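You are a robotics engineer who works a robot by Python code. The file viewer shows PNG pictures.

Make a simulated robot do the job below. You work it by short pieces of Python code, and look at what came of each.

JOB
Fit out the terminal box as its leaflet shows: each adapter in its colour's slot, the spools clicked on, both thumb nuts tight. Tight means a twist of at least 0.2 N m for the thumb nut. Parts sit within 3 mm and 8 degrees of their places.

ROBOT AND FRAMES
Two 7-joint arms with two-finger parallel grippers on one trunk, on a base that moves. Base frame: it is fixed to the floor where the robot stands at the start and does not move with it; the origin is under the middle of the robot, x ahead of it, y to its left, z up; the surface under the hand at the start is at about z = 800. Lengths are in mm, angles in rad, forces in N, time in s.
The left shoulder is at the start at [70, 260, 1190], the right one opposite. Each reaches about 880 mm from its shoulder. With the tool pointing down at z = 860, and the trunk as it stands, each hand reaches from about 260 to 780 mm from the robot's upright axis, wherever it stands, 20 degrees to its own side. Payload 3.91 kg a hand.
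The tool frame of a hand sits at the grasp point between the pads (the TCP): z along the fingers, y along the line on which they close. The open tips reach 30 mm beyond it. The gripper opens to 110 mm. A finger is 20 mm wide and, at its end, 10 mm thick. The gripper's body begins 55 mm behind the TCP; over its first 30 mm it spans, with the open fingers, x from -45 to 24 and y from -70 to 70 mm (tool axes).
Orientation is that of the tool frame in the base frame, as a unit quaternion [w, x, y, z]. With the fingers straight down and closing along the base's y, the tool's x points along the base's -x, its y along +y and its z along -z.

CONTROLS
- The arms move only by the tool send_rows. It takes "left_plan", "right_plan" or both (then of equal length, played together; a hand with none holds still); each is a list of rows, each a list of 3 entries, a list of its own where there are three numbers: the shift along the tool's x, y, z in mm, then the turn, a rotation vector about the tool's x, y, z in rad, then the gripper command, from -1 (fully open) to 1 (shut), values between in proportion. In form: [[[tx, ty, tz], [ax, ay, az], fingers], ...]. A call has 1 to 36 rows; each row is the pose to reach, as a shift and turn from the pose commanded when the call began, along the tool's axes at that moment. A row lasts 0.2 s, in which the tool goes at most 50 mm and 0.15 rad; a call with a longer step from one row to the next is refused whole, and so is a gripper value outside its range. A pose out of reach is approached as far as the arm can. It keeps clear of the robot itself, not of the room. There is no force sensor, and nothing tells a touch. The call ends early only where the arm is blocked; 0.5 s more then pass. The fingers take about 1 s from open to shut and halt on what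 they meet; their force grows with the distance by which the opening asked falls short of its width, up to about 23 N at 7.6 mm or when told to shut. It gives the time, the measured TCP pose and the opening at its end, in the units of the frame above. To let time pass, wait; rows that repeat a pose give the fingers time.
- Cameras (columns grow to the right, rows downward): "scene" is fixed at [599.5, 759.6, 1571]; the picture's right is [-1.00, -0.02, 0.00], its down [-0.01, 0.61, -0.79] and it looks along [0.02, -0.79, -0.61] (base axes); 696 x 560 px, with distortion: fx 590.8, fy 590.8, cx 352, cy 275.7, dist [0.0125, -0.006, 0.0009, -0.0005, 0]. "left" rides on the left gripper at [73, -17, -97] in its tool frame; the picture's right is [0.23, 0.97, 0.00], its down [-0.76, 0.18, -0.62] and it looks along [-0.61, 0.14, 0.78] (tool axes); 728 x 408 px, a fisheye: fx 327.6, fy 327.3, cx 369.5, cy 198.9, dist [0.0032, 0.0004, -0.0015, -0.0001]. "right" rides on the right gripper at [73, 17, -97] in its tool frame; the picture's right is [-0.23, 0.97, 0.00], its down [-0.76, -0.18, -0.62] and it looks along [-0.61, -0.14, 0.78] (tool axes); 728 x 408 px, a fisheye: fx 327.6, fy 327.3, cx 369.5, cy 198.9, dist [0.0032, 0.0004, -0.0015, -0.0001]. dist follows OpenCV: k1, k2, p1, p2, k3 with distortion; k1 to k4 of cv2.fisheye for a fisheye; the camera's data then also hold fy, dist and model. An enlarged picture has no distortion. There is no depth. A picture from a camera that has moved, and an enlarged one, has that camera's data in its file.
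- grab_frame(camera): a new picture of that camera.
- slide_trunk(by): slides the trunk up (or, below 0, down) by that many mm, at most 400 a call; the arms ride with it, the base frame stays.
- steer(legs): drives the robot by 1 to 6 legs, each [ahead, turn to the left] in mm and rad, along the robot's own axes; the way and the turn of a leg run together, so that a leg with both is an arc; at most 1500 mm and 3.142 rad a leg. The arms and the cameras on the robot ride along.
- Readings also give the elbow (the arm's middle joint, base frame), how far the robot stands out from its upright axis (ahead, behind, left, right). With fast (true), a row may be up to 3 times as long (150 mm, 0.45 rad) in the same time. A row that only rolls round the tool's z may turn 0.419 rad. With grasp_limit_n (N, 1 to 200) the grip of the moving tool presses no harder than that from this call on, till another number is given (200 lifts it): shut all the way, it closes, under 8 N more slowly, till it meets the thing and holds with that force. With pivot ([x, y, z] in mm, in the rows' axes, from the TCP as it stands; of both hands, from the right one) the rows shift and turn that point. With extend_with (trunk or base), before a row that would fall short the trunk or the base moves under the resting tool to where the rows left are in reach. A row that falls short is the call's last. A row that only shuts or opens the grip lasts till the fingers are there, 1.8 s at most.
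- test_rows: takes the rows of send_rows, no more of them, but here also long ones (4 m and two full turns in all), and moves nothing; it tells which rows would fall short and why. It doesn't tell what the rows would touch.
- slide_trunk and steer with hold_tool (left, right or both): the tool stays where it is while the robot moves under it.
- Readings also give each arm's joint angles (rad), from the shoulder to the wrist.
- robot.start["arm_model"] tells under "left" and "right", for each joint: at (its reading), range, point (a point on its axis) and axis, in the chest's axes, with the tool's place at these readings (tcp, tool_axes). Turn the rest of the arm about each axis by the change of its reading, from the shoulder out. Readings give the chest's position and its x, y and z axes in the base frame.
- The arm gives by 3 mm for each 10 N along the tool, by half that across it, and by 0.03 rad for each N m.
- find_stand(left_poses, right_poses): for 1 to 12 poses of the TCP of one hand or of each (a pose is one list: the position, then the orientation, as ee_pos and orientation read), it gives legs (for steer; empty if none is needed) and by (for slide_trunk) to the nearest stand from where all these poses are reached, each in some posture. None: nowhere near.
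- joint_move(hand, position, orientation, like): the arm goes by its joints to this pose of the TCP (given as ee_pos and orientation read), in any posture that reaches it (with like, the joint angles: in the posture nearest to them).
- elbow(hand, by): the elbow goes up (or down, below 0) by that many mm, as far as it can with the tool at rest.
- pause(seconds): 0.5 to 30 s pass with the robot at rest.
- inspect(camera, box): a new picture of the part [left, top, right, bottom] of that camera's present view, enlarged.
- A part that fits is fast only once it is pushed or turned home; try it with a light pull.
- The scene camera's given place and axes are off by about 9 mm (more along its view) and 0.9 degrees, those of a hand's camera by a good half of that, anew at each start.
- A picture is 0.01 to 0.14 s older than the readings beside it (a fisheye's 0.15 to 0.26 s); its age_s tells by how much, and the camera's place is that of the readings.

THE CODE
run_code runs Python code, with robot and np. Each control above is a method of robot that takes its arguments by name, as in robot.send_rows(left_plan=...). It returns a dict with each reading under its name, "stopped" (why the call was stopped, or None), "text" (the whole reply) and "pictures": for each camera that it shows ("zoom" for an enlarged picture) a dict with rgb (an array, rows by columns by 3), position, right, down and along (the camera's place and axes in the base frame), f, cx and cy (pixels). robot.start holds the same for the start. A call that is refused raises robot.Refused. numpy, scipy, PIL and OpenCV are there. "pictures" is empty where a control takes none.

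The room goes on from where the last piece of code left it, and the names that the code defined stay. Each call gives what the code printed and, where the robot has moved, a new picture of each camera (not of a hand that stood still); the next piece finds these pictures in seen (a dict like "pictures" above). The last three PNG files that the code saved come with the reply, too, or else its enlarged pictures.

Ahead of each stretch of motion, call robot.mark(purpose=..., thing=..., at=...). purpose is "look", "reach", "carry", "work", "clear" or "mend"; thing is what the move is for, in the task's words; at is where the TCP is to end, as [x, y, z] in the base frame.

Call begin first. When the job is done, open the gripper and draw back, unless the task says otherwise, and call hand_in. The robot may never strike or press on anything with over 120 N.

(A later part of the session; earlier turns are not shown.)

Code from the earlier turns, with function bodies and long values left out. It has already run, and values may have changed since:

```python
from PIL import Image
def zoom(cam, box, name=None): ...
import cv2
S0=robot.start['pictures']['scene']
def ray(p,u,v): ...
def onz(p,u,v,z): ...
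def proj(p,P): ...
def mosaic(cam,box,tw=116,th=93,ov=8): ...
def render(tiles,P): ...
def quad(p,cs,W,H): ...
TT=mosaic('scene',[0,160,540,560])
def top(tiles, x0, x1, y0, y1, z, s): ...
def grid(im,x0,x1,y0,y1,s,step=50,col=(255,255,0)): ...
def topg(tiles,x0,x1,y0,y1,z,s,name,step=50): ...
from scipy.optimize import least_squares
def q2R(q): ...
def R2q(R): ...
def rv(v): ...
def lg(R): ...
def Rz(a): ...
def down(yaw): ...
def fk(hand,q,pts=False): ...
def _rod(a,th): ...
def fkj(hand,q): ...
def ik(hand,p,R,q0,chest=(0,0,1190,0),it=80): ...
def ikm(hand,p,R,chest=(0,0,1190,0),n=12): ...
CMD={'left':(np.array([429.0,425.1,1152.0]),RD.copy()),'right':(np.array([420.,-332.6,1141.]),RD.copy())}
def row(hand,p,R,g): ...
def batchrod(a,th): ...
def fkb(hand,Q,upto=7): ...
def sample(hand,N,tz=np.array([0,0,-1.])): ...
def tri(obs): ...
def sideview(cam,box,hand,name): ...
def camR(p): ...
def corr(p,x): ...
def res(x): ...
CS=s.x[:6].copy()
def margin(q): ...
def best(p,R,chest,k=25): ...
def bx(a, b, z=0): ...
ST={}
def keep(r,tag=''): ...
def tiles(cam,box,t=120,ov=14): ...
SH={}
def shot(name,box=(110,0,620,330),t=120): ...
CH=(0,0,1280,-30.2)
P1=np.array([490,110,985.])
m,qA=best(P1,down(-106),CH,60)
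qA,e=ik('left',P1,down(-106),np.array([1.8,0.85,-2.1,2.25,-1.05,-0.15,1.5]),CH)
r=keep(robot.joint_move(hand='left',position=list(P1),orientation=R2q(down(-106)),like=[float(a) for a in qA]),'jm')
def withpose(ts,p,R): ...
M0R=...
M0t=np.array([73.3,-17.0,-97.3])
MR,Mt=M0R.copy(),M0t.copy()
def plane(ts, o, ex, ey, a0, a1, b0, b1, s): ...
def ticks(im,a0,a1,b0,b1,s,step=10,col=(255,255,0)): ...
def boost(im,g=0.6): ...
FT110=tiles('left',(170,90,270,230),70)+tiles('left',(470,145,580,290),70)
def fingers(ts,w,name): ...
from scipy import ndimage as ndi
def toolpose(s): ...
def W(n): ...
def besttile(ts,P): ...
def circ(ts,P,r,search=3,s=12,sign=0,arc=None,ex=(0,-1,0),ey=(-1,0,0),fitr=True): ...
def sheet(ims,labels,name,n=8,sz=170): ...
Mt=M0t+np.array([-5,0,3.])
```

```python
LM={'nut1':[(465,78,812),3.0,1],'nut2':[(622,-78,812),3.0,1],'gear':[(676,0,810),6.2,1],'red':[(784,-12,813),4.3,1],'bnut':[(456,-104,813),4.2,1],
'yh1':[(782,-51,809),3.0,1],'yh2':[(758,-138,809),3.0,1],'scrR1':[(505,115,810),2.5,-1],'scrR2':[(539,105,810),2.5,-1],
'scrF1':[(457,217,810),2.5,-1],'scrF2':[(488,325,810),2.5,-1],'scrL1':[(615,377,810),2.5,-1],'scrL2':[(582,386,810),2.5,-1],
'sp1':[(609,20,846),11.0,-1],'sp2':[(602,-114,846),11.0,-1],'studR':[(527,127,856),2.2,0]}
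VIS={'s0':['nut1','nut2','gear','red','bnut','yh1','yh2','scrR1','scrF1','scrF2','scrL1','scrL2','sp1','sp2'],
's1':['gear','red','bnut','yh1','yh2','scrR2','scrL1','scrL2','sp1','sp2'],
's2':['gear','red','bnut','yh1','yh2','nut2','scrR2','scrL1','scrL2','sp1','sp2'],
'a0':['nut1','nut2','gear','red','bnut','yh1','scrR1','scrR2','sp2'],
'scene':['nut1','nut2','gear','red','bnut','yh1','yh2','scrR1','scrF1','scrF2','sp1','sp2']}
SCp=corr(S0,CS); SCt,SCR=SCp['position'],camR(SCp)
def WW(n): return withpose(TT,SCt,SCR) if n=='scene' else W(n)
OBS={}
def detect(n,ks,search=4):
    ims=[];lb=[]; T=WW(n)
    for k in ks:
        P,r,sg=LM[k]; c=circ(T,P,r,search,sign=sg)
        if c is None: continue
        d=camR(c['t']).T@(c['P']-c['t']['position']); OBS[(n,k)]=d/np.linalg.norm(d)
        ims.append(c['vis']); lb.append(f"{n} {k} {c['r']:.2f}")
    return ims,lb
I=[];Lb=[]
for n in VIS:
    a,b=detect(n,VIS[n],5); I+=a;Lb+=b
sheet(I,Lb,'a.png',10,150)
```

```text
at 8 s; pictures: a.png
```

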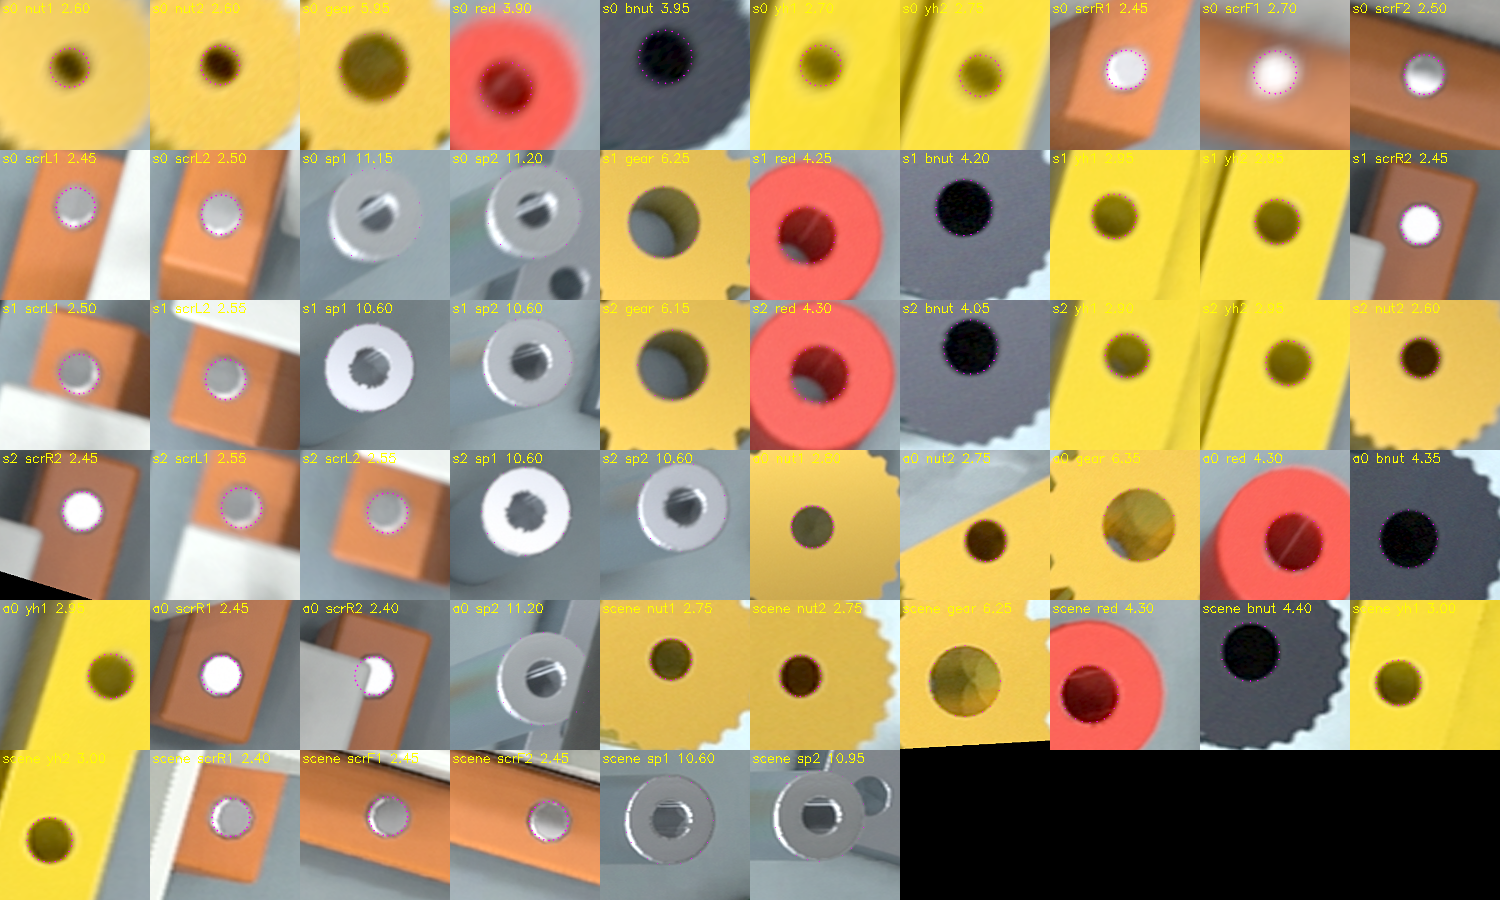

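```python
SC0t,SC0R=np.array(S0['position']),camR(S0)
MPRI=None
def BA(verbose=True):
    global Mt,MR,SCt,SCR
    shots=sorted({n for n,k in OBS if n!='scene'}); ks=sorted({k for n,k in OBS}); ns=len(shots)
    si={n:i for i,n in enumerate(shots)}; ki={k:i for i,k in enumerate(ks)}
    by={n:[k for m,k in OBS if m==n] for n in shots+['scene']}
    D={n:np.array([OBS[(n,k)] for k in by[n]]) for n in by}; IX={n:[ki[k] for k in by[n]] for n in by}
    def unpack(x): return x[:6],x[6:12],x[12:12+6*ns].reshape(-1,6),x[12+6*ns:].reshape(-1,3)
    def f(x):
        m,sc,ps,X=unpack(x); mt=M0t+m[:3]; mR=rv(m[3:])@M0R; r=[]
        for n in by:
            if n=='scene': c=SC0t+sc[:3]; R=rv(sc[3:])@SC0R
            else:
                s=SH[n]; d=ps[si[n]]; Rt=rv(d[3:])@s['R0']; c=s['p0']+d[:3]+Rt@mt; R=Rt@mR
            V=(X[IX[n]]-c)@R; dist=np.linalg.norm(V,axis=1,keepdims=True)
            e=np.cross(V,D[n])/np.hypot(0.06,0.0003*dist); r.append(e.ravel())
        r.append((ps/([.55]*3+[.0013]*3)).ravel()); r.append(sc/([7]*3+[.01]*3))
        r.append(m/([4]*3+[.006]*3))
        if MPRI is not None: r.append(MPRI(mt,mR))
        return np.concatenate(r)
    x0=np.r_[Mt-M0t,lg(MR@M0R.T),SCt-SC0t,lg(SCR@SC0R.T),np.ravel([np.r_[SH[n]['p']-SH[n]['p0'],lg(SH[n]['R']@SH[n]['R0'].T)] for n in shots]),np.ravel([LM[k][0] for k in ks])]
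    s=least_squares(f,x0,loss='soft_l1',f_scale=2,x_scale='jac'); m,sc,ps,X=unpack(s.x)
    Mt=M0t+m[:3]; MR=rv(m[3:])@M0R; SCt=SC0t+sc[:3]; SCR=rv(sc[3:])@SC0R
    for n in shots: SH[n]['p']=SH[n]['p0']+ps[si[n]][:3]; SH[n]['R']=rv(ps[si[n]][3:])@SH[n]['R0']
    for k in ks: LM[k][0]=X[ki[k]]
    C=np.linalg.inv(s.jac.T@s.jac); sd=np.sqrt(np.diag(C))
    print('Mt',Mt,'+-',sd[:3],'rot mrad',1e3*m[3:],'+-',1e3*sd[3:6],'rms',np.sqrt(np.mean(s.fun**2)))
    if verbose:
        print('scene',sc)
        for n in shots: print(n,ps[si[n]][:3],1e3*ps[si[n]][3:])
        for k in ks: print(k,X[ki[k]],sd[12+6*ns:].reshape(-1,3)[ki[k]])
    i=0
    for n in by:
        for k in by[n]:
            e=np.linalg.norm(s.fun[i:i+3]); i+=3
            if e>3.5: print('out',n,k,round(e,1))
BA()
```

```text
Mt [ 69.653 -16.31  -94.729] +- [0.743 0.847 3.897] rot mrad [-0.053 -0.867 -1.077] +- [1.7   1.595 3.214] rms 1.018955146638862
scene [-4.212 14.9    8.04  -0.005 -0.011  0.009]
a0 [ 0.018 -0.304 -0.395] [-0.522  2.878 16.324]
s0 [ 0.528 -0.349 -0.797] [-0.912 -0.684  0.81 ]
s1 [ 0.307 -0.279  0.602] [ 2.068 -0.502 -2.845]
s2 [-1.064  1.275  0.487] [ 1.729  0.64  -1.614]
bnut [458.577 -98.705 816.272] [1.158 1.3   4.14 ]
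gear [674.749   4.917 814.968] [1.208 1.332 4.173]
nut1 [466.004  80.386 813.883] [0.767 0.902 4.145]
nut2 [621.688 -72.559 816.189] [1.252 1.451 4.186]
red [782.196  -8.029 814.045] [1.513 1.613 4.227]
scrF1 [457.116 217.848 811.389] [0.694 0.827 4.245]
scrF2 [487.579 325.591 811.475] [0.837 0.747 4.289]
scrL1 [615.295 377.518 812.808] [1.141 0.998 4.252]
scrL2 [581.753 387.027 812.629] [1.096 0.936 4.254]
scrR1 [505.292 116.864 812.566] [0.769 0.851 4.153]
scrR2 [538.794 107.745 814.377] [0.814 0.895 4.262]
sp1 [609.796  23.942 849.753] [1.032 1.129 4.116]
sp2 [ 603.672 -110.468  850.294] [1.29  1.498 4.143]
yh1 [781.843 -47.446 811.628] [1.587 1.711 4.25 ]
yh2 [ 756.816 -135.496  811.747] [1.689 1.925 4.282]
at 8 s; pictures: none, as the robot has not moved
```

```python
def fkworld(st):
    p,R,_,_=fkj('left',np.array(st['left_joint angles'])); C=np.array(st['chest axes']).T
    return C@p+st['chest position'],C@R
for n,s in SH.items():
    p,R=fkworld(s['st']); print(n,p-s['p0'],1e3*lg(R@s['R0'].T),'cmd',s['cmd'][0]-s['p0'],1e3*lg(s['cmd'][1]@s['R0'].T))
```

```text
s0 [-0.804 -0.243  0.268] [1.935 1.774 1.083] cmd [-0.217 -0.092  0.506] [1.259 0.123 1.28 ]
s1 [-0.531  0.543 -0.117] [-0.441 -1.218 -0.965] cmd [-157.055  273.832   -0.189] [  0.936  -1.682 527.663]
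s2 [-1.741 -0.658 -1.547] [-0.102  0.226  0.623] cmd [-156.973  273.563  -90.097] [  0.062  -1.425 528.156]
a0 [0.155 1.334 0.368] [ 0.165 -0.451  0.299] cmd [ 0.785 -0.342  0.098] [-1.286 -0.122  1.278]
at 8 s; pictures: none, as the robot has not moved
```

```python
for n,s in SH.items():
    print(n,np.ptp([t['position'] for t in s['tiles']]+[s['raw']['position']],axis=0),np.ptp([t['along'] for t in s['tiles']]+[s['raw']['along']],axis=0),[t['age_s'] for t in s['tiles']][:4],s['raw']['age_s'])
print([(round(t['f']),round(t['cx']),round(t['cy'])) for t in SH['a0']['tiles']])
# compare tiles with raw and a fresh set
a=SH['a0']; shot('a0b',(110,0,620,300)); b=SH['a0b']
A=top(a['tiles'],400,800,-150,150,810,3); B=top(b['tiles'],400,800,-150,150,810,3); C=top([a['raw']],400,800,-150,150,810,3)
g=lambda im: cv2.cvtColor(im,cv2.COLOR_RGB2GRAY)
Image.fromarray(np.hstack([np.dstack([g(A),g(B),g(B)]),np.dstack([g(A),g(C),g(C)])])).save('a.png')
print(b['raw']['position'],a['raw']['position']); del SH['a0b']
```

```text
s0 [0. 0. 0.] [0. 0. 0.] [0.213, 0.213, 0.213, 0.213] 0.213
s1 [0. 0. 0.] [0. 0. 0.] [0.215, 0.215, 0.215, 0.215] 0.215
s2 [0. 0. 0.] [0. 0. 0.] [0.23, 0.23, 0.23, 0.23] 0.23
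a0 [0. 0. 0.] [0. 0. 0.] [0.212, 0.212, 0.212, 0.212] 0.212
[(954, 1170, 938), (1389, 894, 1071), (1584, 390, 1117), (1416, -120, 1077), (1005, -432, 955), (1189, 1267, 604), (1680, 947, 651), (1890, 392, 662), (1719, -171, 654), (1242, -523, 610), (1206, 1275, 160), (1692, 949, 122), (1904, 392, 112), (1732, -173, 119), (1257, -529, 156)]
[ 493.7  185.5 1082.5] [ 493.7  185.5 1082.5]
at 8 s; pictures: a.png
```

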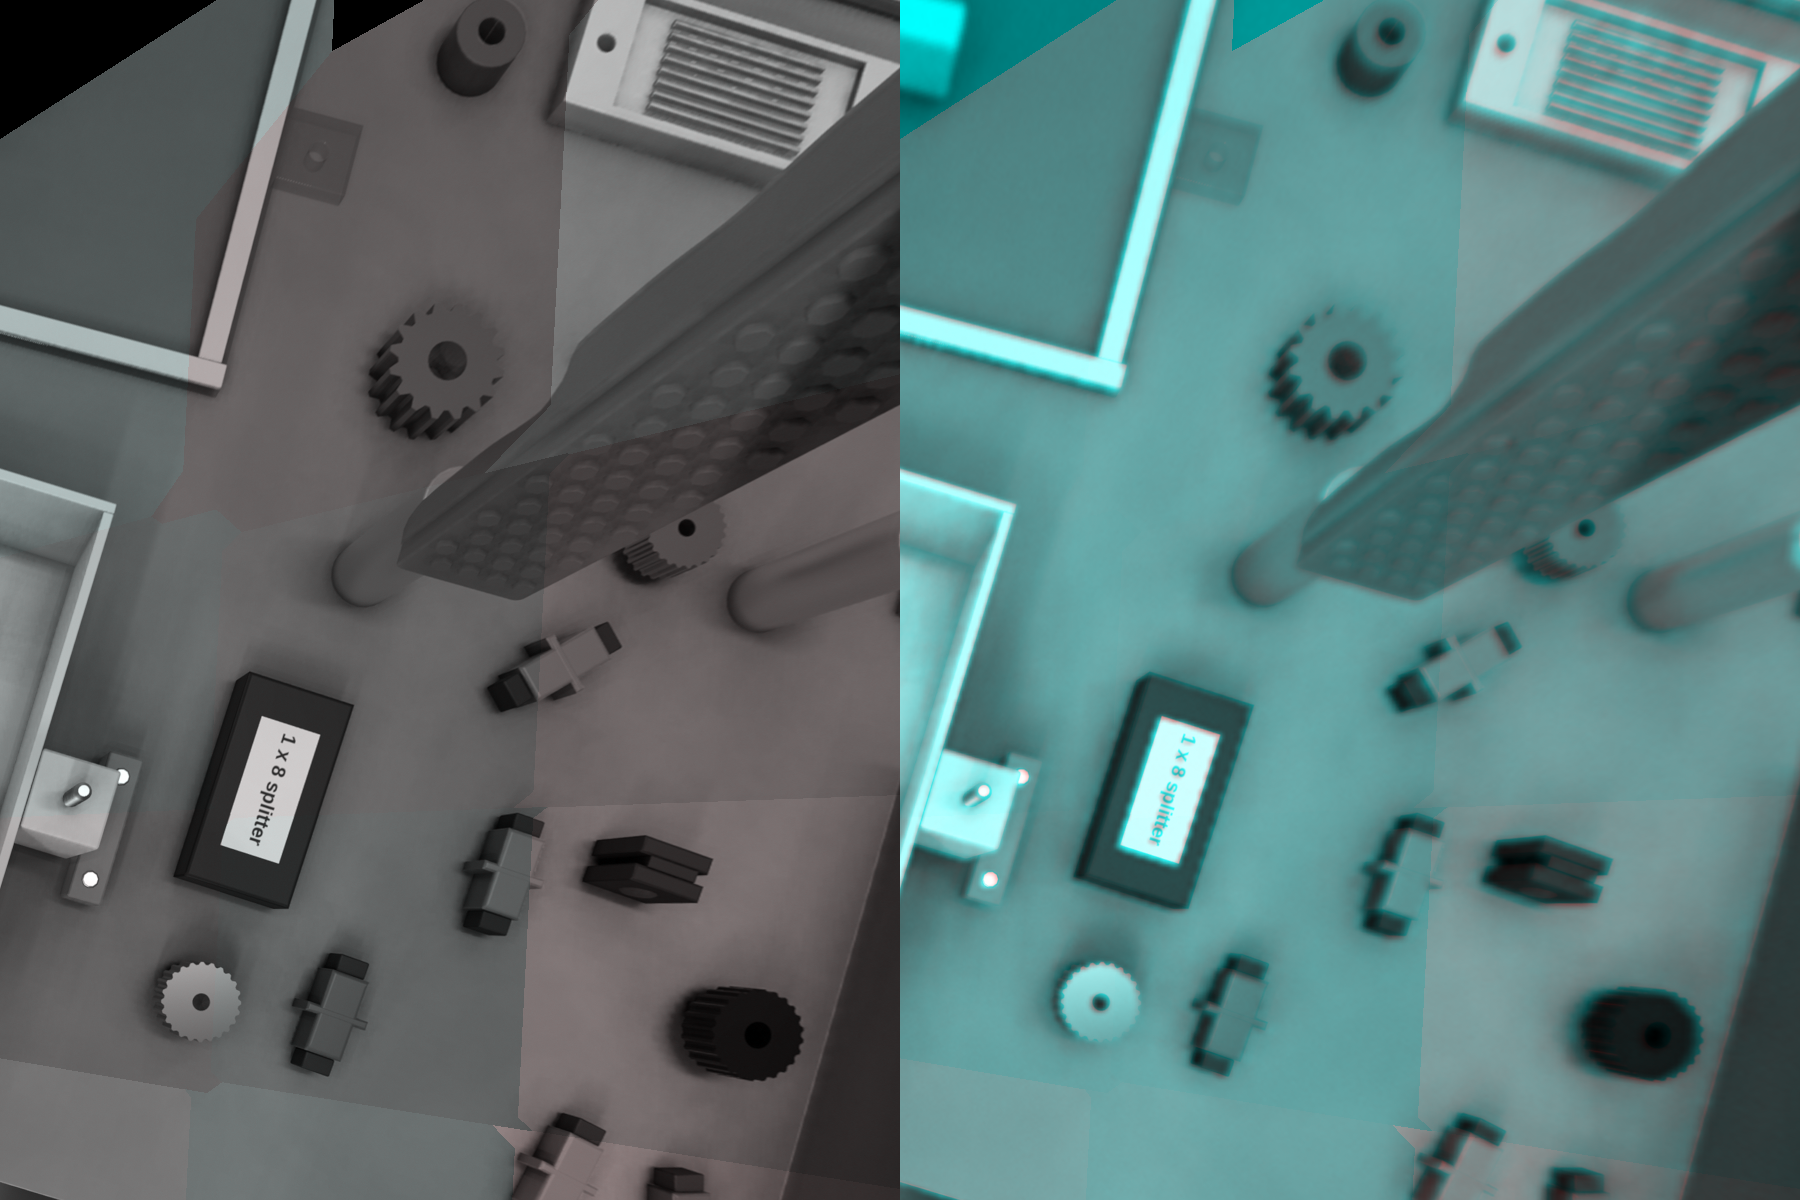

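```python
def BA(verbose=True,sp=1.5,sr=.005,sf=0,apply=True):
    global Mt,MR,SCt,SCR
    shots=sorted({n for n,k in OBS if n!='scene'}); ks=sorted({k for n,k in OBS}); ns=len(shots)
    si={n:i for i,n in enumerate(shots)}; ki={k:i for i,k in enumerate(ks)}
    by={n:[k for m,k in OBS if m==n] for n in shots+['scene']}
    D={n:np.array([OBS[(n,k)] for k in by[n]]) for n in by}; IX={n:[ki[k] for k in by[n]] for n in by}
    def unpack(x): return x[:6],x[6:12],x[12:12+6*ns].reshape(-1,6),x[12+6*ns:-6].reshape(-1,3),x[-6:]
    def f(x):
        m,sc,ps,X,fo=unpack(x); mt=M0t+m[:3]; mR=rv(m[3:])@M0R; r=[]
        for n in by:
            if n=='scene': c=SC0t+sc[:3]; R=rv(sc[3:])@SC0R; ff=fo[3:]
            else:
                s=SH[n]; d=ps[si[n]]; Rt=rv(d[3:])@s['R0']; c=s['p0']+d[:3]+Rt@mt; R=Rt@mR; ff=fo[:3]
            V=(X[IX[n]]-c)@R; dist=np.linalg.norm(V,axis=1,keepdims=True)
            V=np.c_[V[:,:2]*(1+ff[0])+V[:,2:]*ff[1:],V[:,2]]
            e=np.cross(V,D[n])/np.hypot(0.06,0.0003*dist); r.append(e.ravel())
        r.append((ps/([sp]*3+[sr]*3)).ravel()); r.append(sc/([7]*3+[.01]*3))
        r.append(m/([4]*3+[.006]*3)); r.append(fo/(sf+1e-6))
        if MPRI is not None: r.append(MPRI(mt,mR))
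        return np.concatenate(r)
    x0=np.r_[Mt-M0t,lg(MR@M0R.T),SCt-SC0t,lg(SCR@SC0R.T),np.ravel([np.r_[SH[n]['p']-SH[n]['p0'],lg(SH[n]['R']@SH[n]['R0'].T)] for n in shots]),np.ravel([LM[k][0] for k in ks]),np.zeros(6)]
    s=least_squares(f,x0,loss='soft_l1',f_scale=2,x_scale='jac'); m,sc,ps,X,fo=unpack(s.x)
    if apply:
        Mt=M0t+m[:3]; MR=rv(m[3:])@M0R; SCt=SC0t+sc[:3]; SCR=rv(sc[3:])@SC0R
        for n in shots: SH[n]['p']=SH[n]['p0']+ps[si[n]][:3]; SH[n]['R']=rv(ps[si[n]][3:])@SH[n]['R0']
        for k in ks: LM[k][0]=X[ki[k]]
    C=np.linalg.inv(s.jac.T@s.jac); sd=np.sqrt(np.diag(C))
    print('Mt',M0t+m[:3],'+-',sd[:3],'rot mrad',1e3*m[3:],'+-',1e3*sd[3:6],'cost',s.cost,'img rms',np.sqrt(np.mean(s.fun[:3*len(OBS)]**2)),'f',1e3*fo,1e3*sd[-6:])
    if verbose:
        print('scene',sc)
        for n in shots: print(n,ps[si[n]][:3],1e3*ps[si[n]][3:])
        print({k:round(float(X[ki[k]][2]),1) for k in ks})
    i=0
    for n in by:
        for k in by[n]:
            e=np.linalg.norm(s.fun[i:i+3]); i+=3
            if e>3.5: print('out',n,k,round(e,1))
BA(sp=3,sr=.01,apply=False); BA(sp=3,sr=.01,sf=.01,apply=False); BA(sp=.55,sr=.0013,sf=.02,apply=False)
```

```text
Mt [ 70.104 -18.644 -95.716] +- [2.287 2.264 3.762] rot mrad [-0.446  0.942  0.665] +- [4.509 4.491 5.042] cost 5.6957026479318005 img rms 0.13848218324240438 f [ 0.  0.  0. -0.  0.  0.] [0.001 0.001 0.001 0.001 0.001 0.001]
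scene [-2.285  5.348  4.981 -0.003 -0.007  0.004]
a0 [-0.305 -1.17   0.599] [-3.294  6.905 13.69 ]
s0 [ 3.031 -0.807 -0.704] [ 0.147  1.575 -2.768]
s1 [-0.304 -0.234  0.291] [ 5.833  0.961 -5.39 ]
s2 [-1.752  1.294 -1.065] [ 4.653  1.299 -4.248]
{'bnut': 822.3, 'gear': 820.0, 'nut1': 820.1, 'nut2': 821.6, 'red': 818.6, 'scrF1': 818.2, 'scrF2': 818.3, 'scrL1': 819.8, 'scrL2': 819.9, 'scrR1': 818.7, 'scrR2': 819.8, 'sp1': 854.7, 'sp2': 855.3, 'yh1': 816.3, 'yh2': 816.5}
Mt [ 70.546 -18.124 -96.532] +- [2.401 2.327 3.75 ] rot mrad [-0.543 -0.074  0.056] +- [4.592 4.614 5.083] cost 4.937707190473441 img rms 0.13564010450332425 f [ 2.638  0.832  1.83  -2.85   2.721  5.215] [4.597 2.32  3.128 6.709 6.56  6.761]
scene [-1.84   3.939  2.297  0.001 -0.005  0.002]
a0 [-0.265 -1.087 -0.061] [-4.924  6.372 14.157]
s0 [ 2.599 -0.585 -0.675] [-0.267  0.843 -2.619]
s1 [-0.204 -0.348  0.625] [ 5.423  0.695 -4.834]
s2 [-1.638  1.334 -0.306] [ 4.198  1.329 -3.7  ]
{'bnut': 821.2, 'gear': 819.0, 'nut1': 818.8, 'nut2': 820.6, 'red': 817.8, 'scrF1': 816.9, 'scrF2': 816.9, 'scrL1': 818.9, 'scrL2': 818.9, 'scrR1': 817.4, 'scrR2': 819.2, 'sp1': 853.8, 'sp2': 854.4, 'yh1': 815.5, 'yh2': 815.7}
Mt [ 67.961 -16.281 -96.36 ] +- [1.145 1.018 3.738] rot mrad [ 0.029  0.607 -1.798] +- [1.734 2.456 3.215] cost 40.56689212691174 img rms 0.30065218934694316 f [-7.151 -0.859 -1.887 -9.068 10.143 13.643] [3.572 1.728 2.495 6.456 6.996 7.586]
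scene [-5.054  6.039  2.637  0.007 -0.005  0.001]
a0 [ 0.006 -0.147 -0.151] [-0.531  1.861 15.557]
s0 [ 0.256 -0.103 -0.633] [-1.341 -0.539  0.918]
s1 [ 0.39  -0.507  0.608] [ 1.879 -0.529 -2.917]
s2 [-0.704  0.854  0.152] [ 1.652  0.574 -1.67 ]
{'bnut': 819.8, 'gear': 819.1, 'nut1': 817.2, 'nut2': 820.2, 'red': 818.5, 'scrF1': 814.5, 'scrF2': 814.6, 'scrL1': 816.0, 'scrL2': 815.6, 'scrR1': 815.9, 'scrR2': 818.2, 'sp1': 853.5, 'sp2': 854.1, 'yh1': 816.2, 'yh2': 816.1}
at 8 s; pictures: none, as the robot has not moved
```

```python
GRIP=[-1.0]
def gw(w): return float(np.clip(1-2*w/110.,-1,1))
def mkpath(wps,step=42,astep=0.13,blend=25,ease=True):
    # wps: list of (p,R); polyline with rounded corners, resampled to rows
    P=[CMD['left'][0]]+[np.array(w[0],float) for w in wps]; Rs=[CMD['left'][1]]+[w[1] for w in wps]
    dp=[];dR=[];seg=[]
    for i in range(len(P)-1):
        L=np.linalg.norm(P[i+1]-P[i]); w=lg(Rs[i].T@Rs[i+1]); n=max(2,int(max(L,np.linalg.norm(w)*300)))
        for t in np.arange(n)/n: dp.append(P[i]+t*(P[i+1]-P[i])); dR.append(Rs[i]@rv(t*w)); seg.append(i+t)
    dp.append(P[-1]); dR.append(Rs[-1]); seg.append(len(P)-1); dp=np.array(dp); N=len(dp)
    if blend and len(P)>2:
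        cs=np.vstack([np.zeros(3),np.cumsum(dp,0)]); o=dp.copy()
        for i in range(N):
            k=min(blend,i,N-1-i); o[i]=(cs[i+k+1]-cs[i-k])/(2*k+1)
        dp=o
    c=[0]
    for i in range(1,N): c.append(c[-1]+max(np.linalg.norm(dp[i]-dp[i-1])/step,np.linalg.norm(lg(dR[i-1].T@dR[i]))/astep,1e-6))
    c=np.array(c); n=max(1,int(np.ceil(c[-1]+(1 if ease and c[-1]>1 else 0))))
    w=np.ones(n)
    if ease and n>2: w[0]=.6;w[-1]=.4
    s=np.cumsum(w)/w.sum()*c[-1]; out=[]
    for a in s:
        j=min(np.searchsorted(c,a-1e-9),N-1); i=max(j-1,0); t=0 if j==i else (a-c[i])/(c[j]-c[i])
        out.append((dp[i]+t*(dp[j]-dp[i]),dR[i]@rv(t*lg(dR[i].T@dR[j])),seg[i]+t*(seg[j]-seg[i])))
    out[-1]=(P[-1],Rs[-1],len(P)-1)
    return out
def send(poses,gs,tag='',test=False,**kw):
    rows=[row('left',p[0],p[1],g) for p,g in zip(poses,gs)]
    if test:
        t=robot.test_rows(left_plan=rows)['text']; print(len(rows),'rows:',t); return t
    r=robot.send_rows(left_plan=rows,**kw)
    CMD['left']=(np.array(poses[-1][0],float),poses[-1][1]); GRIP[0]=gs[-1]; keep(r,tag)
    e=np.array(r['left_ee_pos'])-CMD['left'][0]; er=lg(q2R(r['left_orientation'])@CMD['left'][1].T)
    print(tag,'t',r['clock'],'cmd',CMD['left'][0],'err',e,np.round(1e3*er),'w',r['left_width'],'q',r['left_joint angles'],'chest',r['chest position'][2])
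    extra=[l for l in r['text'].split('\n') if ':' not in l or l.split(':')[0] not in r]
    if extra: print(extra)
    return r
def go(wps,g=None,gfrom=0,tag='',test=False,check=True,step=42,astep=.13,blend=25,**kw):
    ps=mkpath(wps,step,astep,blend); gs=[GRIP[0] if (g is None or p[2]<gfrom) else g for p in ps]
    if check and not test:
        t=robot.test_rows(left_plan=[row('left',p[0],p[1],a) for p,a in zip(ps,gs)])['text']
        if 'short' in t: raise RuntimeError(t)
    return send(ps,gs,tag,test,**kw)
def shot(name,box=(250,60,480,260),t=90):
    raw=robot.grab_frame(camera='left')['pictures']['left']
    s={'raw':raw,'tiles':tiles('left',box,t),'st':dict(ST),'cmd':(CMD['left'][0].copy(),CMD['left'][1].copy())}
    s['p'],s['R']=toolpose(s); s['p0'],s['R0']=s['p'].copy(),s['R'].copy(); SH[name]=s
    return s
Mt=M0t+np.array([-5,0,3.]); MR=M0R.copy()
for s_ in SH.values(): s_['p'],s_['R']=s_['p0'].copy(),s_['R0'].copy()
go([((459.5,36,878),down(-107))],g=gw(56),test=True)
robot.mark(purpose='reach',thing='blue adapter',at=[460,36,833])
go([((459.5,36,878),down(-107))],g=gw(56),tag='hoverB1')
shot('a1',(150,0,640,280),100)
topg(W('a1'),380,640,-110,130,810,5,'a.png',10)
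FT56=tiles('left',(270,110,470,250),70)
fingers(FT56,ST['left_width'],'b.png')
```

```text
5 rows: every row is in reach
hoverB1 t 9.8 cmd [459.5  36.  878. ] err [ 0.8 -1.   0.5] [-4.  2.  3.] w 56.0 q [1.527, 0.665, -2.11, 2.176, -1.105, -0.34, 1.674] chest 1279.7
at 10 s; pictures: scene, left, a.png, b.png
```

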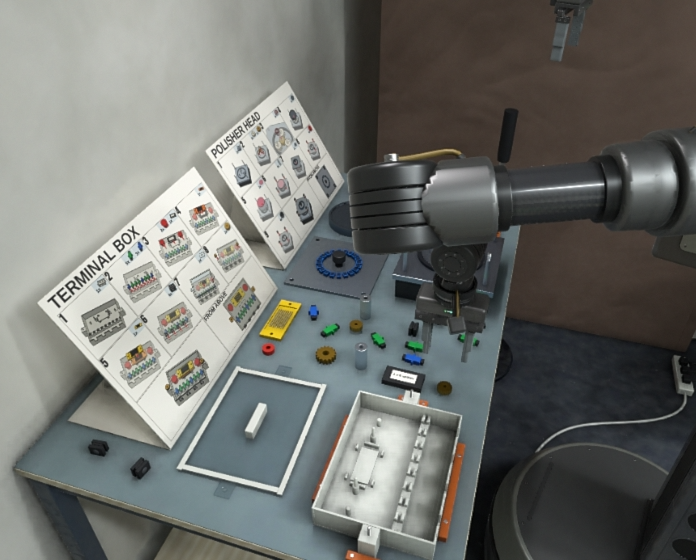

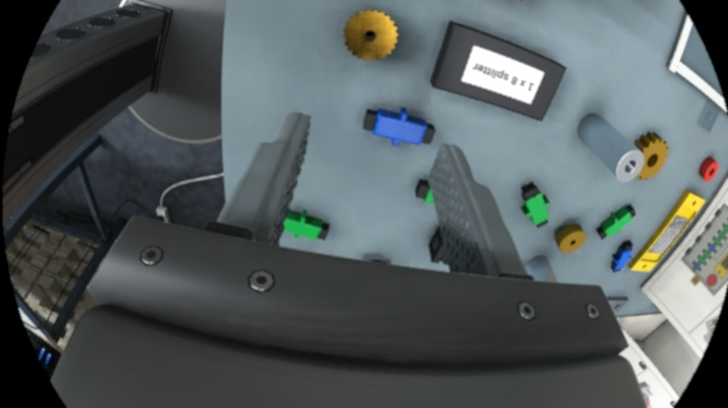

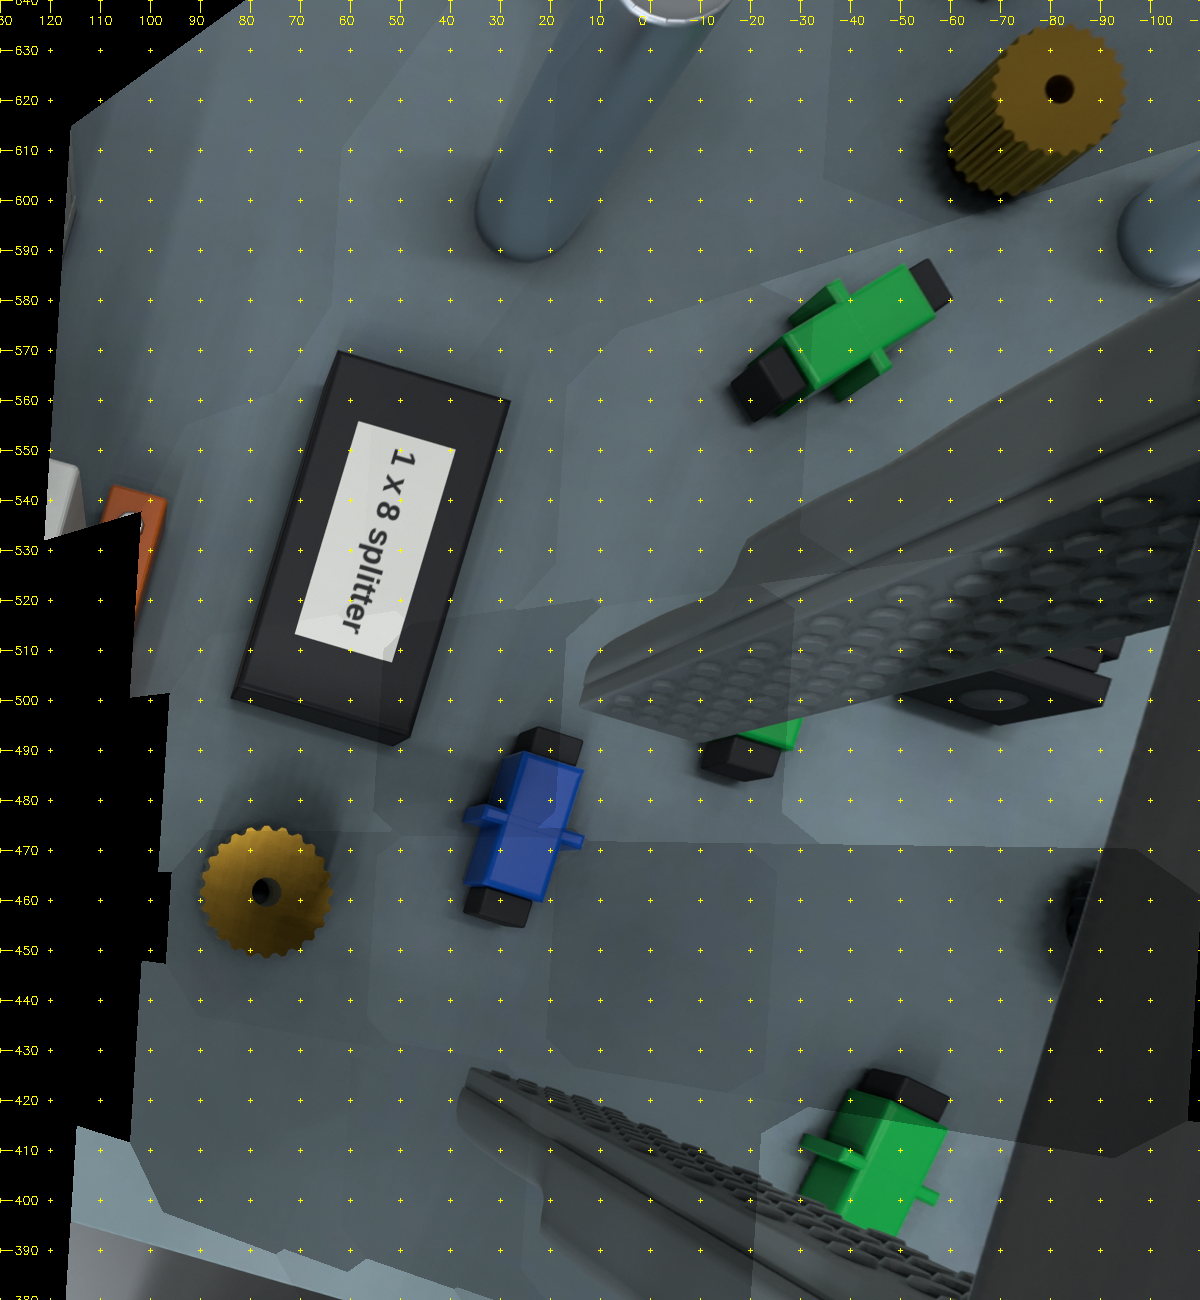

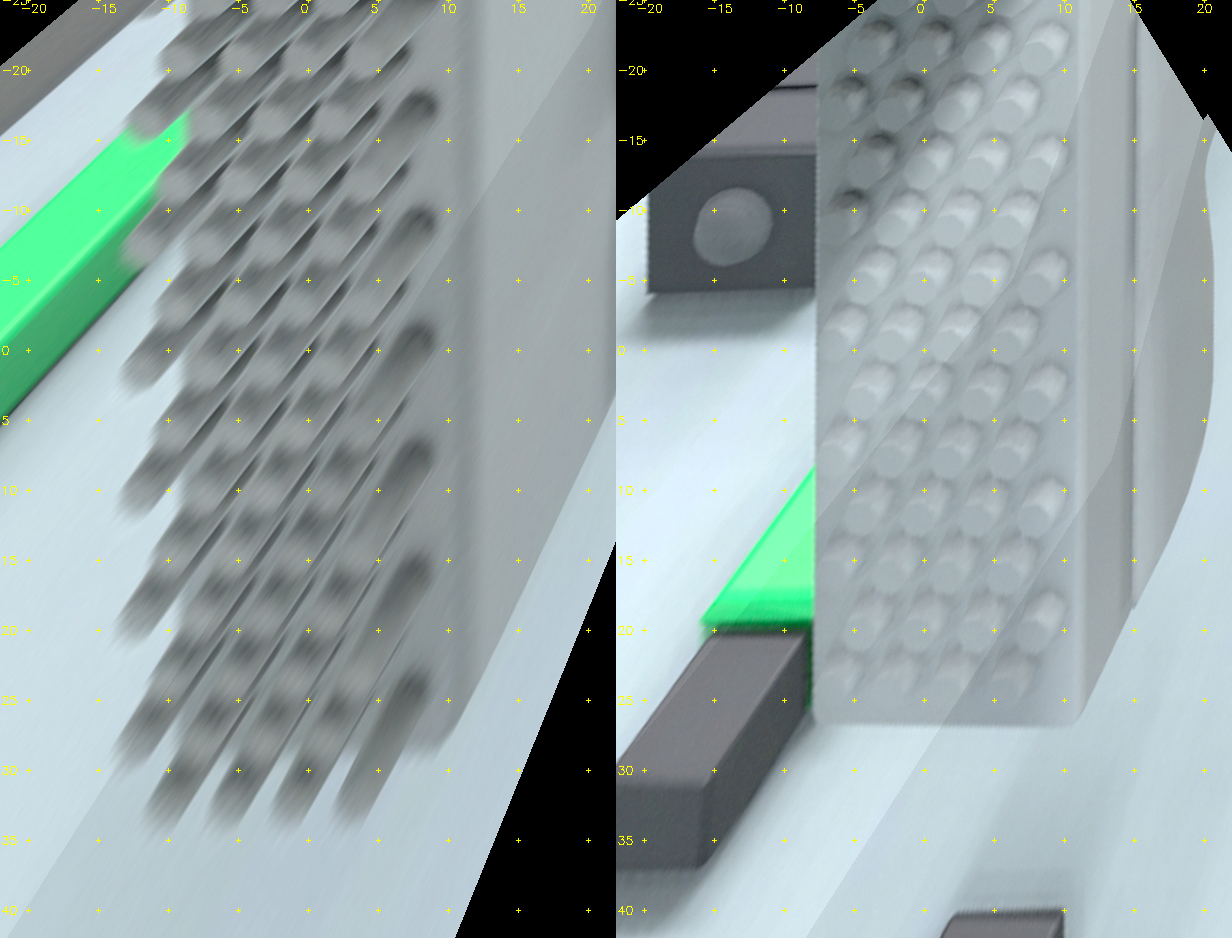

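```python
r=robot.grab_frame(camera='scene'); print(r['text'])
p=zoom('scene',[370,290,500,410],'a.png')
print(proj(withpose([S0],SCt,SCR)[0],[[475,22,815],[460,35,815]]))
r=robot.grab_frame(camera='left'); Image.fromarray(r['pictures']['left']['rgb']).save('b.png')
Image.fromarray(SH['a1']['raw']['rgb']).save('c.png')
```

```text
taken
[[436.548 361.031]
 [445.671 366.456]]
at 10 s; pictures: a.png, b.png, c.png
```

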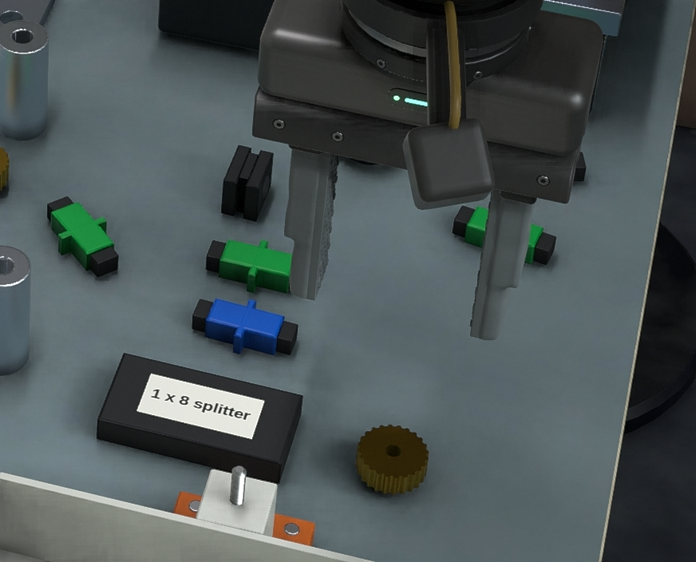

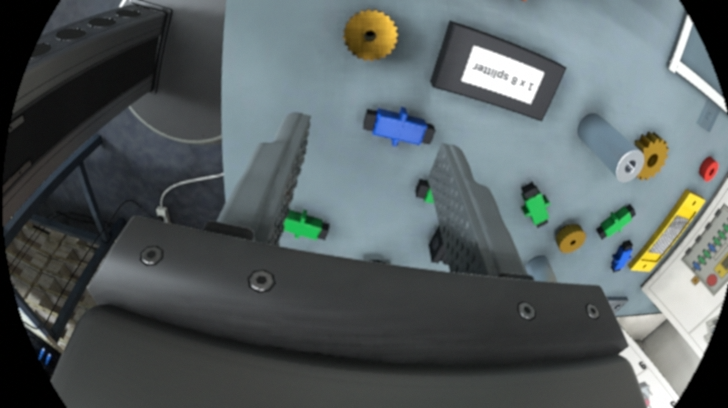

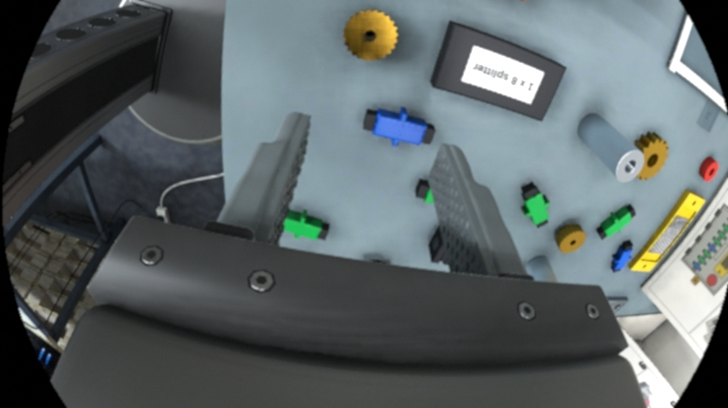

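```python
r=keep(robot.pause(seconds=0.5),'pause'); print(r['text'])
shot('a2',(150,0,640,280),100)
A=top(SH['a1']['tiles'] and withpose(SH['a1']['tiles'],SH['a1']['p']+SH['a1']['R']@Mt,SH['a1']['R']@MR),400,640,-100,110,810,5)
B=top(withpose(SH['a2']['tiles'],SH['a1']['p']+SH['a1']['R']@Mt,SH['a1']['R']@MR),400,640,-100,110,810,5)
g=lambda im: cv2.cvtColor(im,cv2.COLOR_RGB2GRAY)
Image.fromarray(boost(np.dstack([g(A),g(B),g(B)]))).save('a.png')
FT56=tiles('left',(270,110,470,250),70)
fingers(FT56,ST['left_width'],'b.png')
```

```text
clock: 10.4
left_ee_pos: [460.4, 35.0, 878.8]
left_orientation: [0.002, 0.803, 0.596, -0.002]
left_width: 56.0
left_joint angles: [1.527, 0.667, -2.11, 2.176, -1.105, -0.342, 1.672]
left_elbow: [567.8, 215.3, 1249.2]
right_ee_pos: [195.0, -499.0, 1230.5]
right_orientation: [0.0, 0.26, 0.965, -0.001]
right_width: 110.1
right_joint angles: [-0.365, 2.552, 0.51, 2.142, -0.932, 0.672, 2.817]
right_elbow: [-48.7, -503.8, 1569.6]
trunk travel left (down, up): [-790.0, 150.0]
robot x, y, heading: [4.1, 0.5, -0.52]
stands out: [472.0, 284.0, 551.0, 537.0]
chest position: [-0.3, -1.0, 1279.7]
chest axes: [[0.8643, -0.5029, -0.0001], [0.5029, 0.8643, -0.0001], [0.0001, 0.0, 1.0]]
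at 10 s; pictures: scene, a.png, b.png
```

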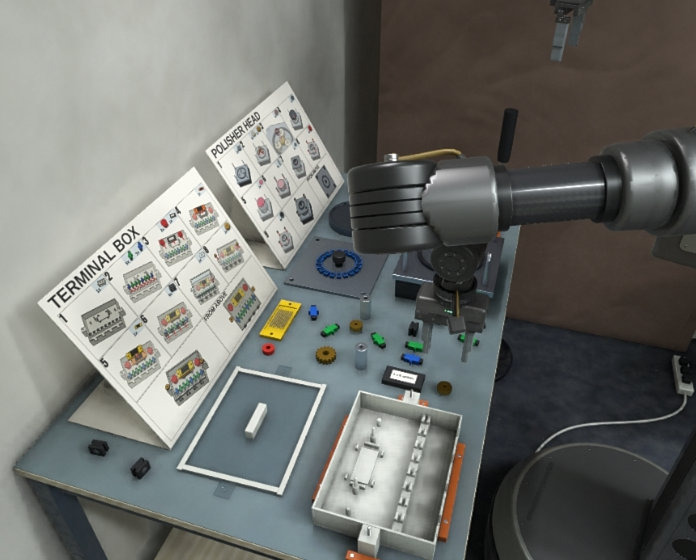

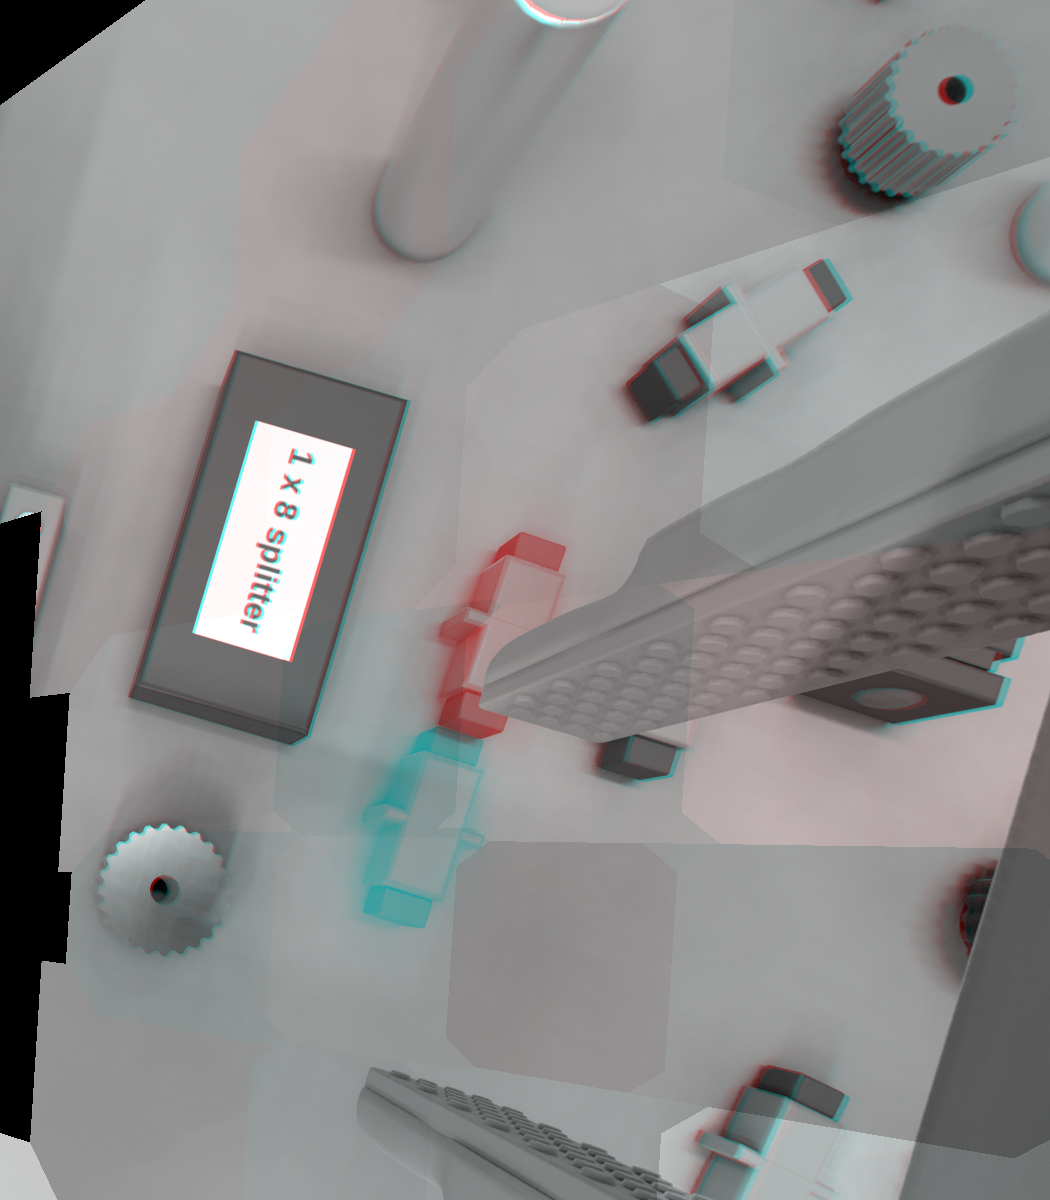

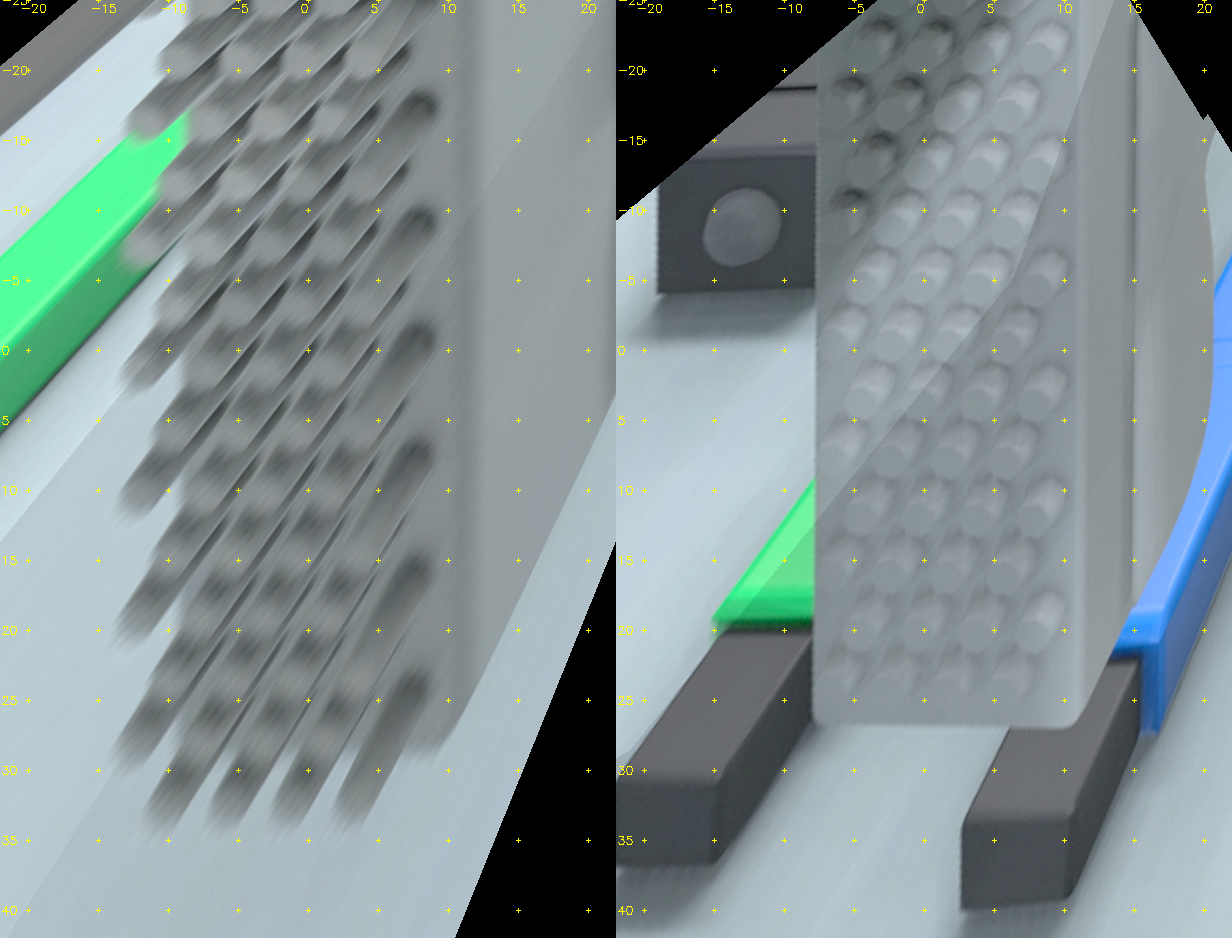

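```python
Mt=np.array([68.9,-17.8,-97.3]); MR=rv([0,.007,-.001])@M0R
MtF,MRF=Mt.copy(),MR.copy()
MPRI=lambda mt,mR: np.r_[(mt-MtF)/.3,lg(mR@MRF.T)/.0015]
del SH['a1']
LM['sp1'][1]=LM['sp2'][1]=10.6
for k in LM: LM[k][0]=np.array(LM[k][0],float)
I,Lb=detect('a2',['nut1','nut2','gear','red','yh1','yh2','sp1'],6)
# splitter label corners by edge fit
def edgepts(ts,A,B,search=1.0,n=None,trim=0.8,pol=0,vis=None,minpx=4):
    A=np.array(A,float);B=np.array(B,float); L=np.linalg.norm(B-A)
    if L<2*trim+.3: trim=L*.3
    n=n or int(np.clip((L-2*trim)/1.2,3,30)); e=(B-A)/L; out=[]
    for a in np.linspace(trim,L-trim,n):
        P=A+e*a
        if vis is not None and not vis(P): continue
        t,m=besttile(ts,P)
        if t is None: continue
        uv=proj(t,[P,P+e*.2]); tg=uv[1]-uv[0]; tg/=np.linalg.norm(tg); nr=np.array([-tg[1],tg[0]])
        pm=t['f']/((P-t['position'])@t['along']); S=max(minpx,int(search*pm))
        if m*t['f']<S+6: continue
        k=np.arange(-S-4,S+4.1,1.); j=np.linspace(-.45,.45,7)*pm
        G=uv[0]+k[None,:,None]*nr+j[:,None,None]*tg
        pr=cv2.remap(t['rgb'],G[...,0].astype(np.float32),G[...,1].astype(np.float32),cv2.INTER_LINEAR).astype(float).mean(0)
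        d=ndi.gaussian_filter1d(pr,1.3,axis=0,order=1)
        g=np.linalg.norm(d,axis=1) if pol==0 else np.maximum(pol*d.sum(1)/1.732,0)
        w=g*np.exp(-.5*(k/(S*.9))**2); w[:4]=0;w[-4:]=0; i=int(w.argmax())
        while 4<i<len(k)-5 and max(g[i-1],g[i+1])>g[i]: i+=1 if g[i+1]>g[i-1] else -1
        if g[i]<1.0 or i<=4 or i>=len(k)-5: continue
        den=g[i-1]-2*g[i]+g[i+1]; o=k[i]+(0.5*(g[i-1]-g[i+1])/den if den<0 else 0)
        q=uv[0]+o*nr; dc=np.array([(q[0]-t['cx'])/t['f'],(q[1]-t['cy'])/t['f'],1])
        out.append((a/L,dc/np.linalg.norm(dc),g[i]))
    return out
def linedist(c,R,D,A,B):
    # signed distance (mm) of camera rays D from line AB
    d=D@R.T; e=(B-A)/np.linalg.norm(B-A); n=np.cross(d,e); n/=np.linalg.norm(n,axis=1,keepdims=True); return n@(A-c)
def rectfit(ts,c,yaw,L,Wd,searches=(3,1)):
    x=np.array([c[0],c[1],yaw,L,Wd],float); cp=ts[0]['position'];R=camR(ts[0])
    def cs(x): return [np.r_[x[:2],c[2]]+Rz(x[2])@np.array([a*x[3]/2,b*x[4]/2,0]) for a,b in((1,1),(-1,1),(-1,-1),(1,-1))]
    for s in searches:
        C=cs(x); E=[np.array([o[1] for o in edgepts(ts,C[i],C[(i+1)%4],s,trim=max(1,s))]) for i in range(4)]
        f=lambda x:np.concatenate([linedist(cp,R,E[i],cs(x)[i],cs(x)[(i+1)%4]) for i in range(4)])
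        x=least_squares(f,x,loss='cauchy',f_scale=.2).x
    # corners from the four separate lines
    N=[np.linalg.svd(e)[2][2] for e in E]; rays=[np.cross(N[i-1],N[i]) for i in range(4)]
    return x,[r_/np.linalg.norm(r_)*np.sign(r_[2]) for r_ in rays],cs(x)
for n,c in (('a2',(531.5,55,810)),('a0',(534,56,810)),('s1',(535.5,56.5,810)),('s2',(535,56,810)),('s0',(536,56,810)),('scene',(535,56,814))):
    try:
        x,rays,C=rectfit(WW(n),c,-16.5,44,20,(3,3,1)); print(n,x)
        for i in range(4): OBS[(n,'lab%d'%i)]=rays[i]; LM['lab%d'%i]=[C[i],0,0]
    except Exception as e: print(n,e)
BA(sp=1.5,sr=.005)
sheet(I,Lb,'a.png',7,150)
```

```text
a2 [533.212  56.546 -16.608  45.191  20.581]
a0 [534.891  57.764 -17.796  45.068  20.413]
s1 matmul: Input operand 1 has a mismatch in its core dimension 0, with gufunc signature (n?,k),(k,m?)->(n?,m?) (size 3 is different from 0)
s2 [533.313  56.289 -16.627  44.456  20.37 ]
s0 [533.246  54.006 -16.593  45.296  20.863]
scene [535.374  59.721 -17.114  44.02   20.086]
Mt [ 68.908 -17.823 -97.285] +- [0.291 0.292 0.299] rot mrad [ 0.054  6.363 -0.914] +- [1.32  1.365 1.415] cost 25.173902494558533 img rms 0.34289713405706945 f [ 0. -0. -0. -0.  0.  0.] [0.001 0.001 0.001 0.001 0.001 0.001]
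scene [-1.389 11.368  9.331 -0.003 -0.004  0.007]
a0 [-0.62  -0.956 -0.671] [-7.887 10.693 15.538]
a2 [0.693 0.859 0.879] [ 3.776 -2.102 -1.187]
s0 [ 0.987 -0.003 -0.569] [ 0.213 -1.099 -1.117]
s1 [ 0.013 -0.83   0.202] [ 2.824 -0.497 -3.703]
s2 [-1.008  0.49  -0.187] [ 2.155  0.154 -2.437]
{'bnut': 819.2, 'gear': 816.4, 'lab0': 815.6, 'lab1': 815.3, 'lab2': 815.6, 'lab3': 815.8, 'nut1': 817.3, 'nut2': 818.1, 'red': 814.8, 'scrF1': 815.2, 'scrF2': 815.2, 'scrL1': 816.2, 'scrL2': 816.4, 'scrR1': 815.6, 'scrR2': 816.1, 'sp1': 851.8, 'sp2': 852.1, 'yh1': 812.5, 'yh2': 812.7}
at 10 s; pictures: a.png
```

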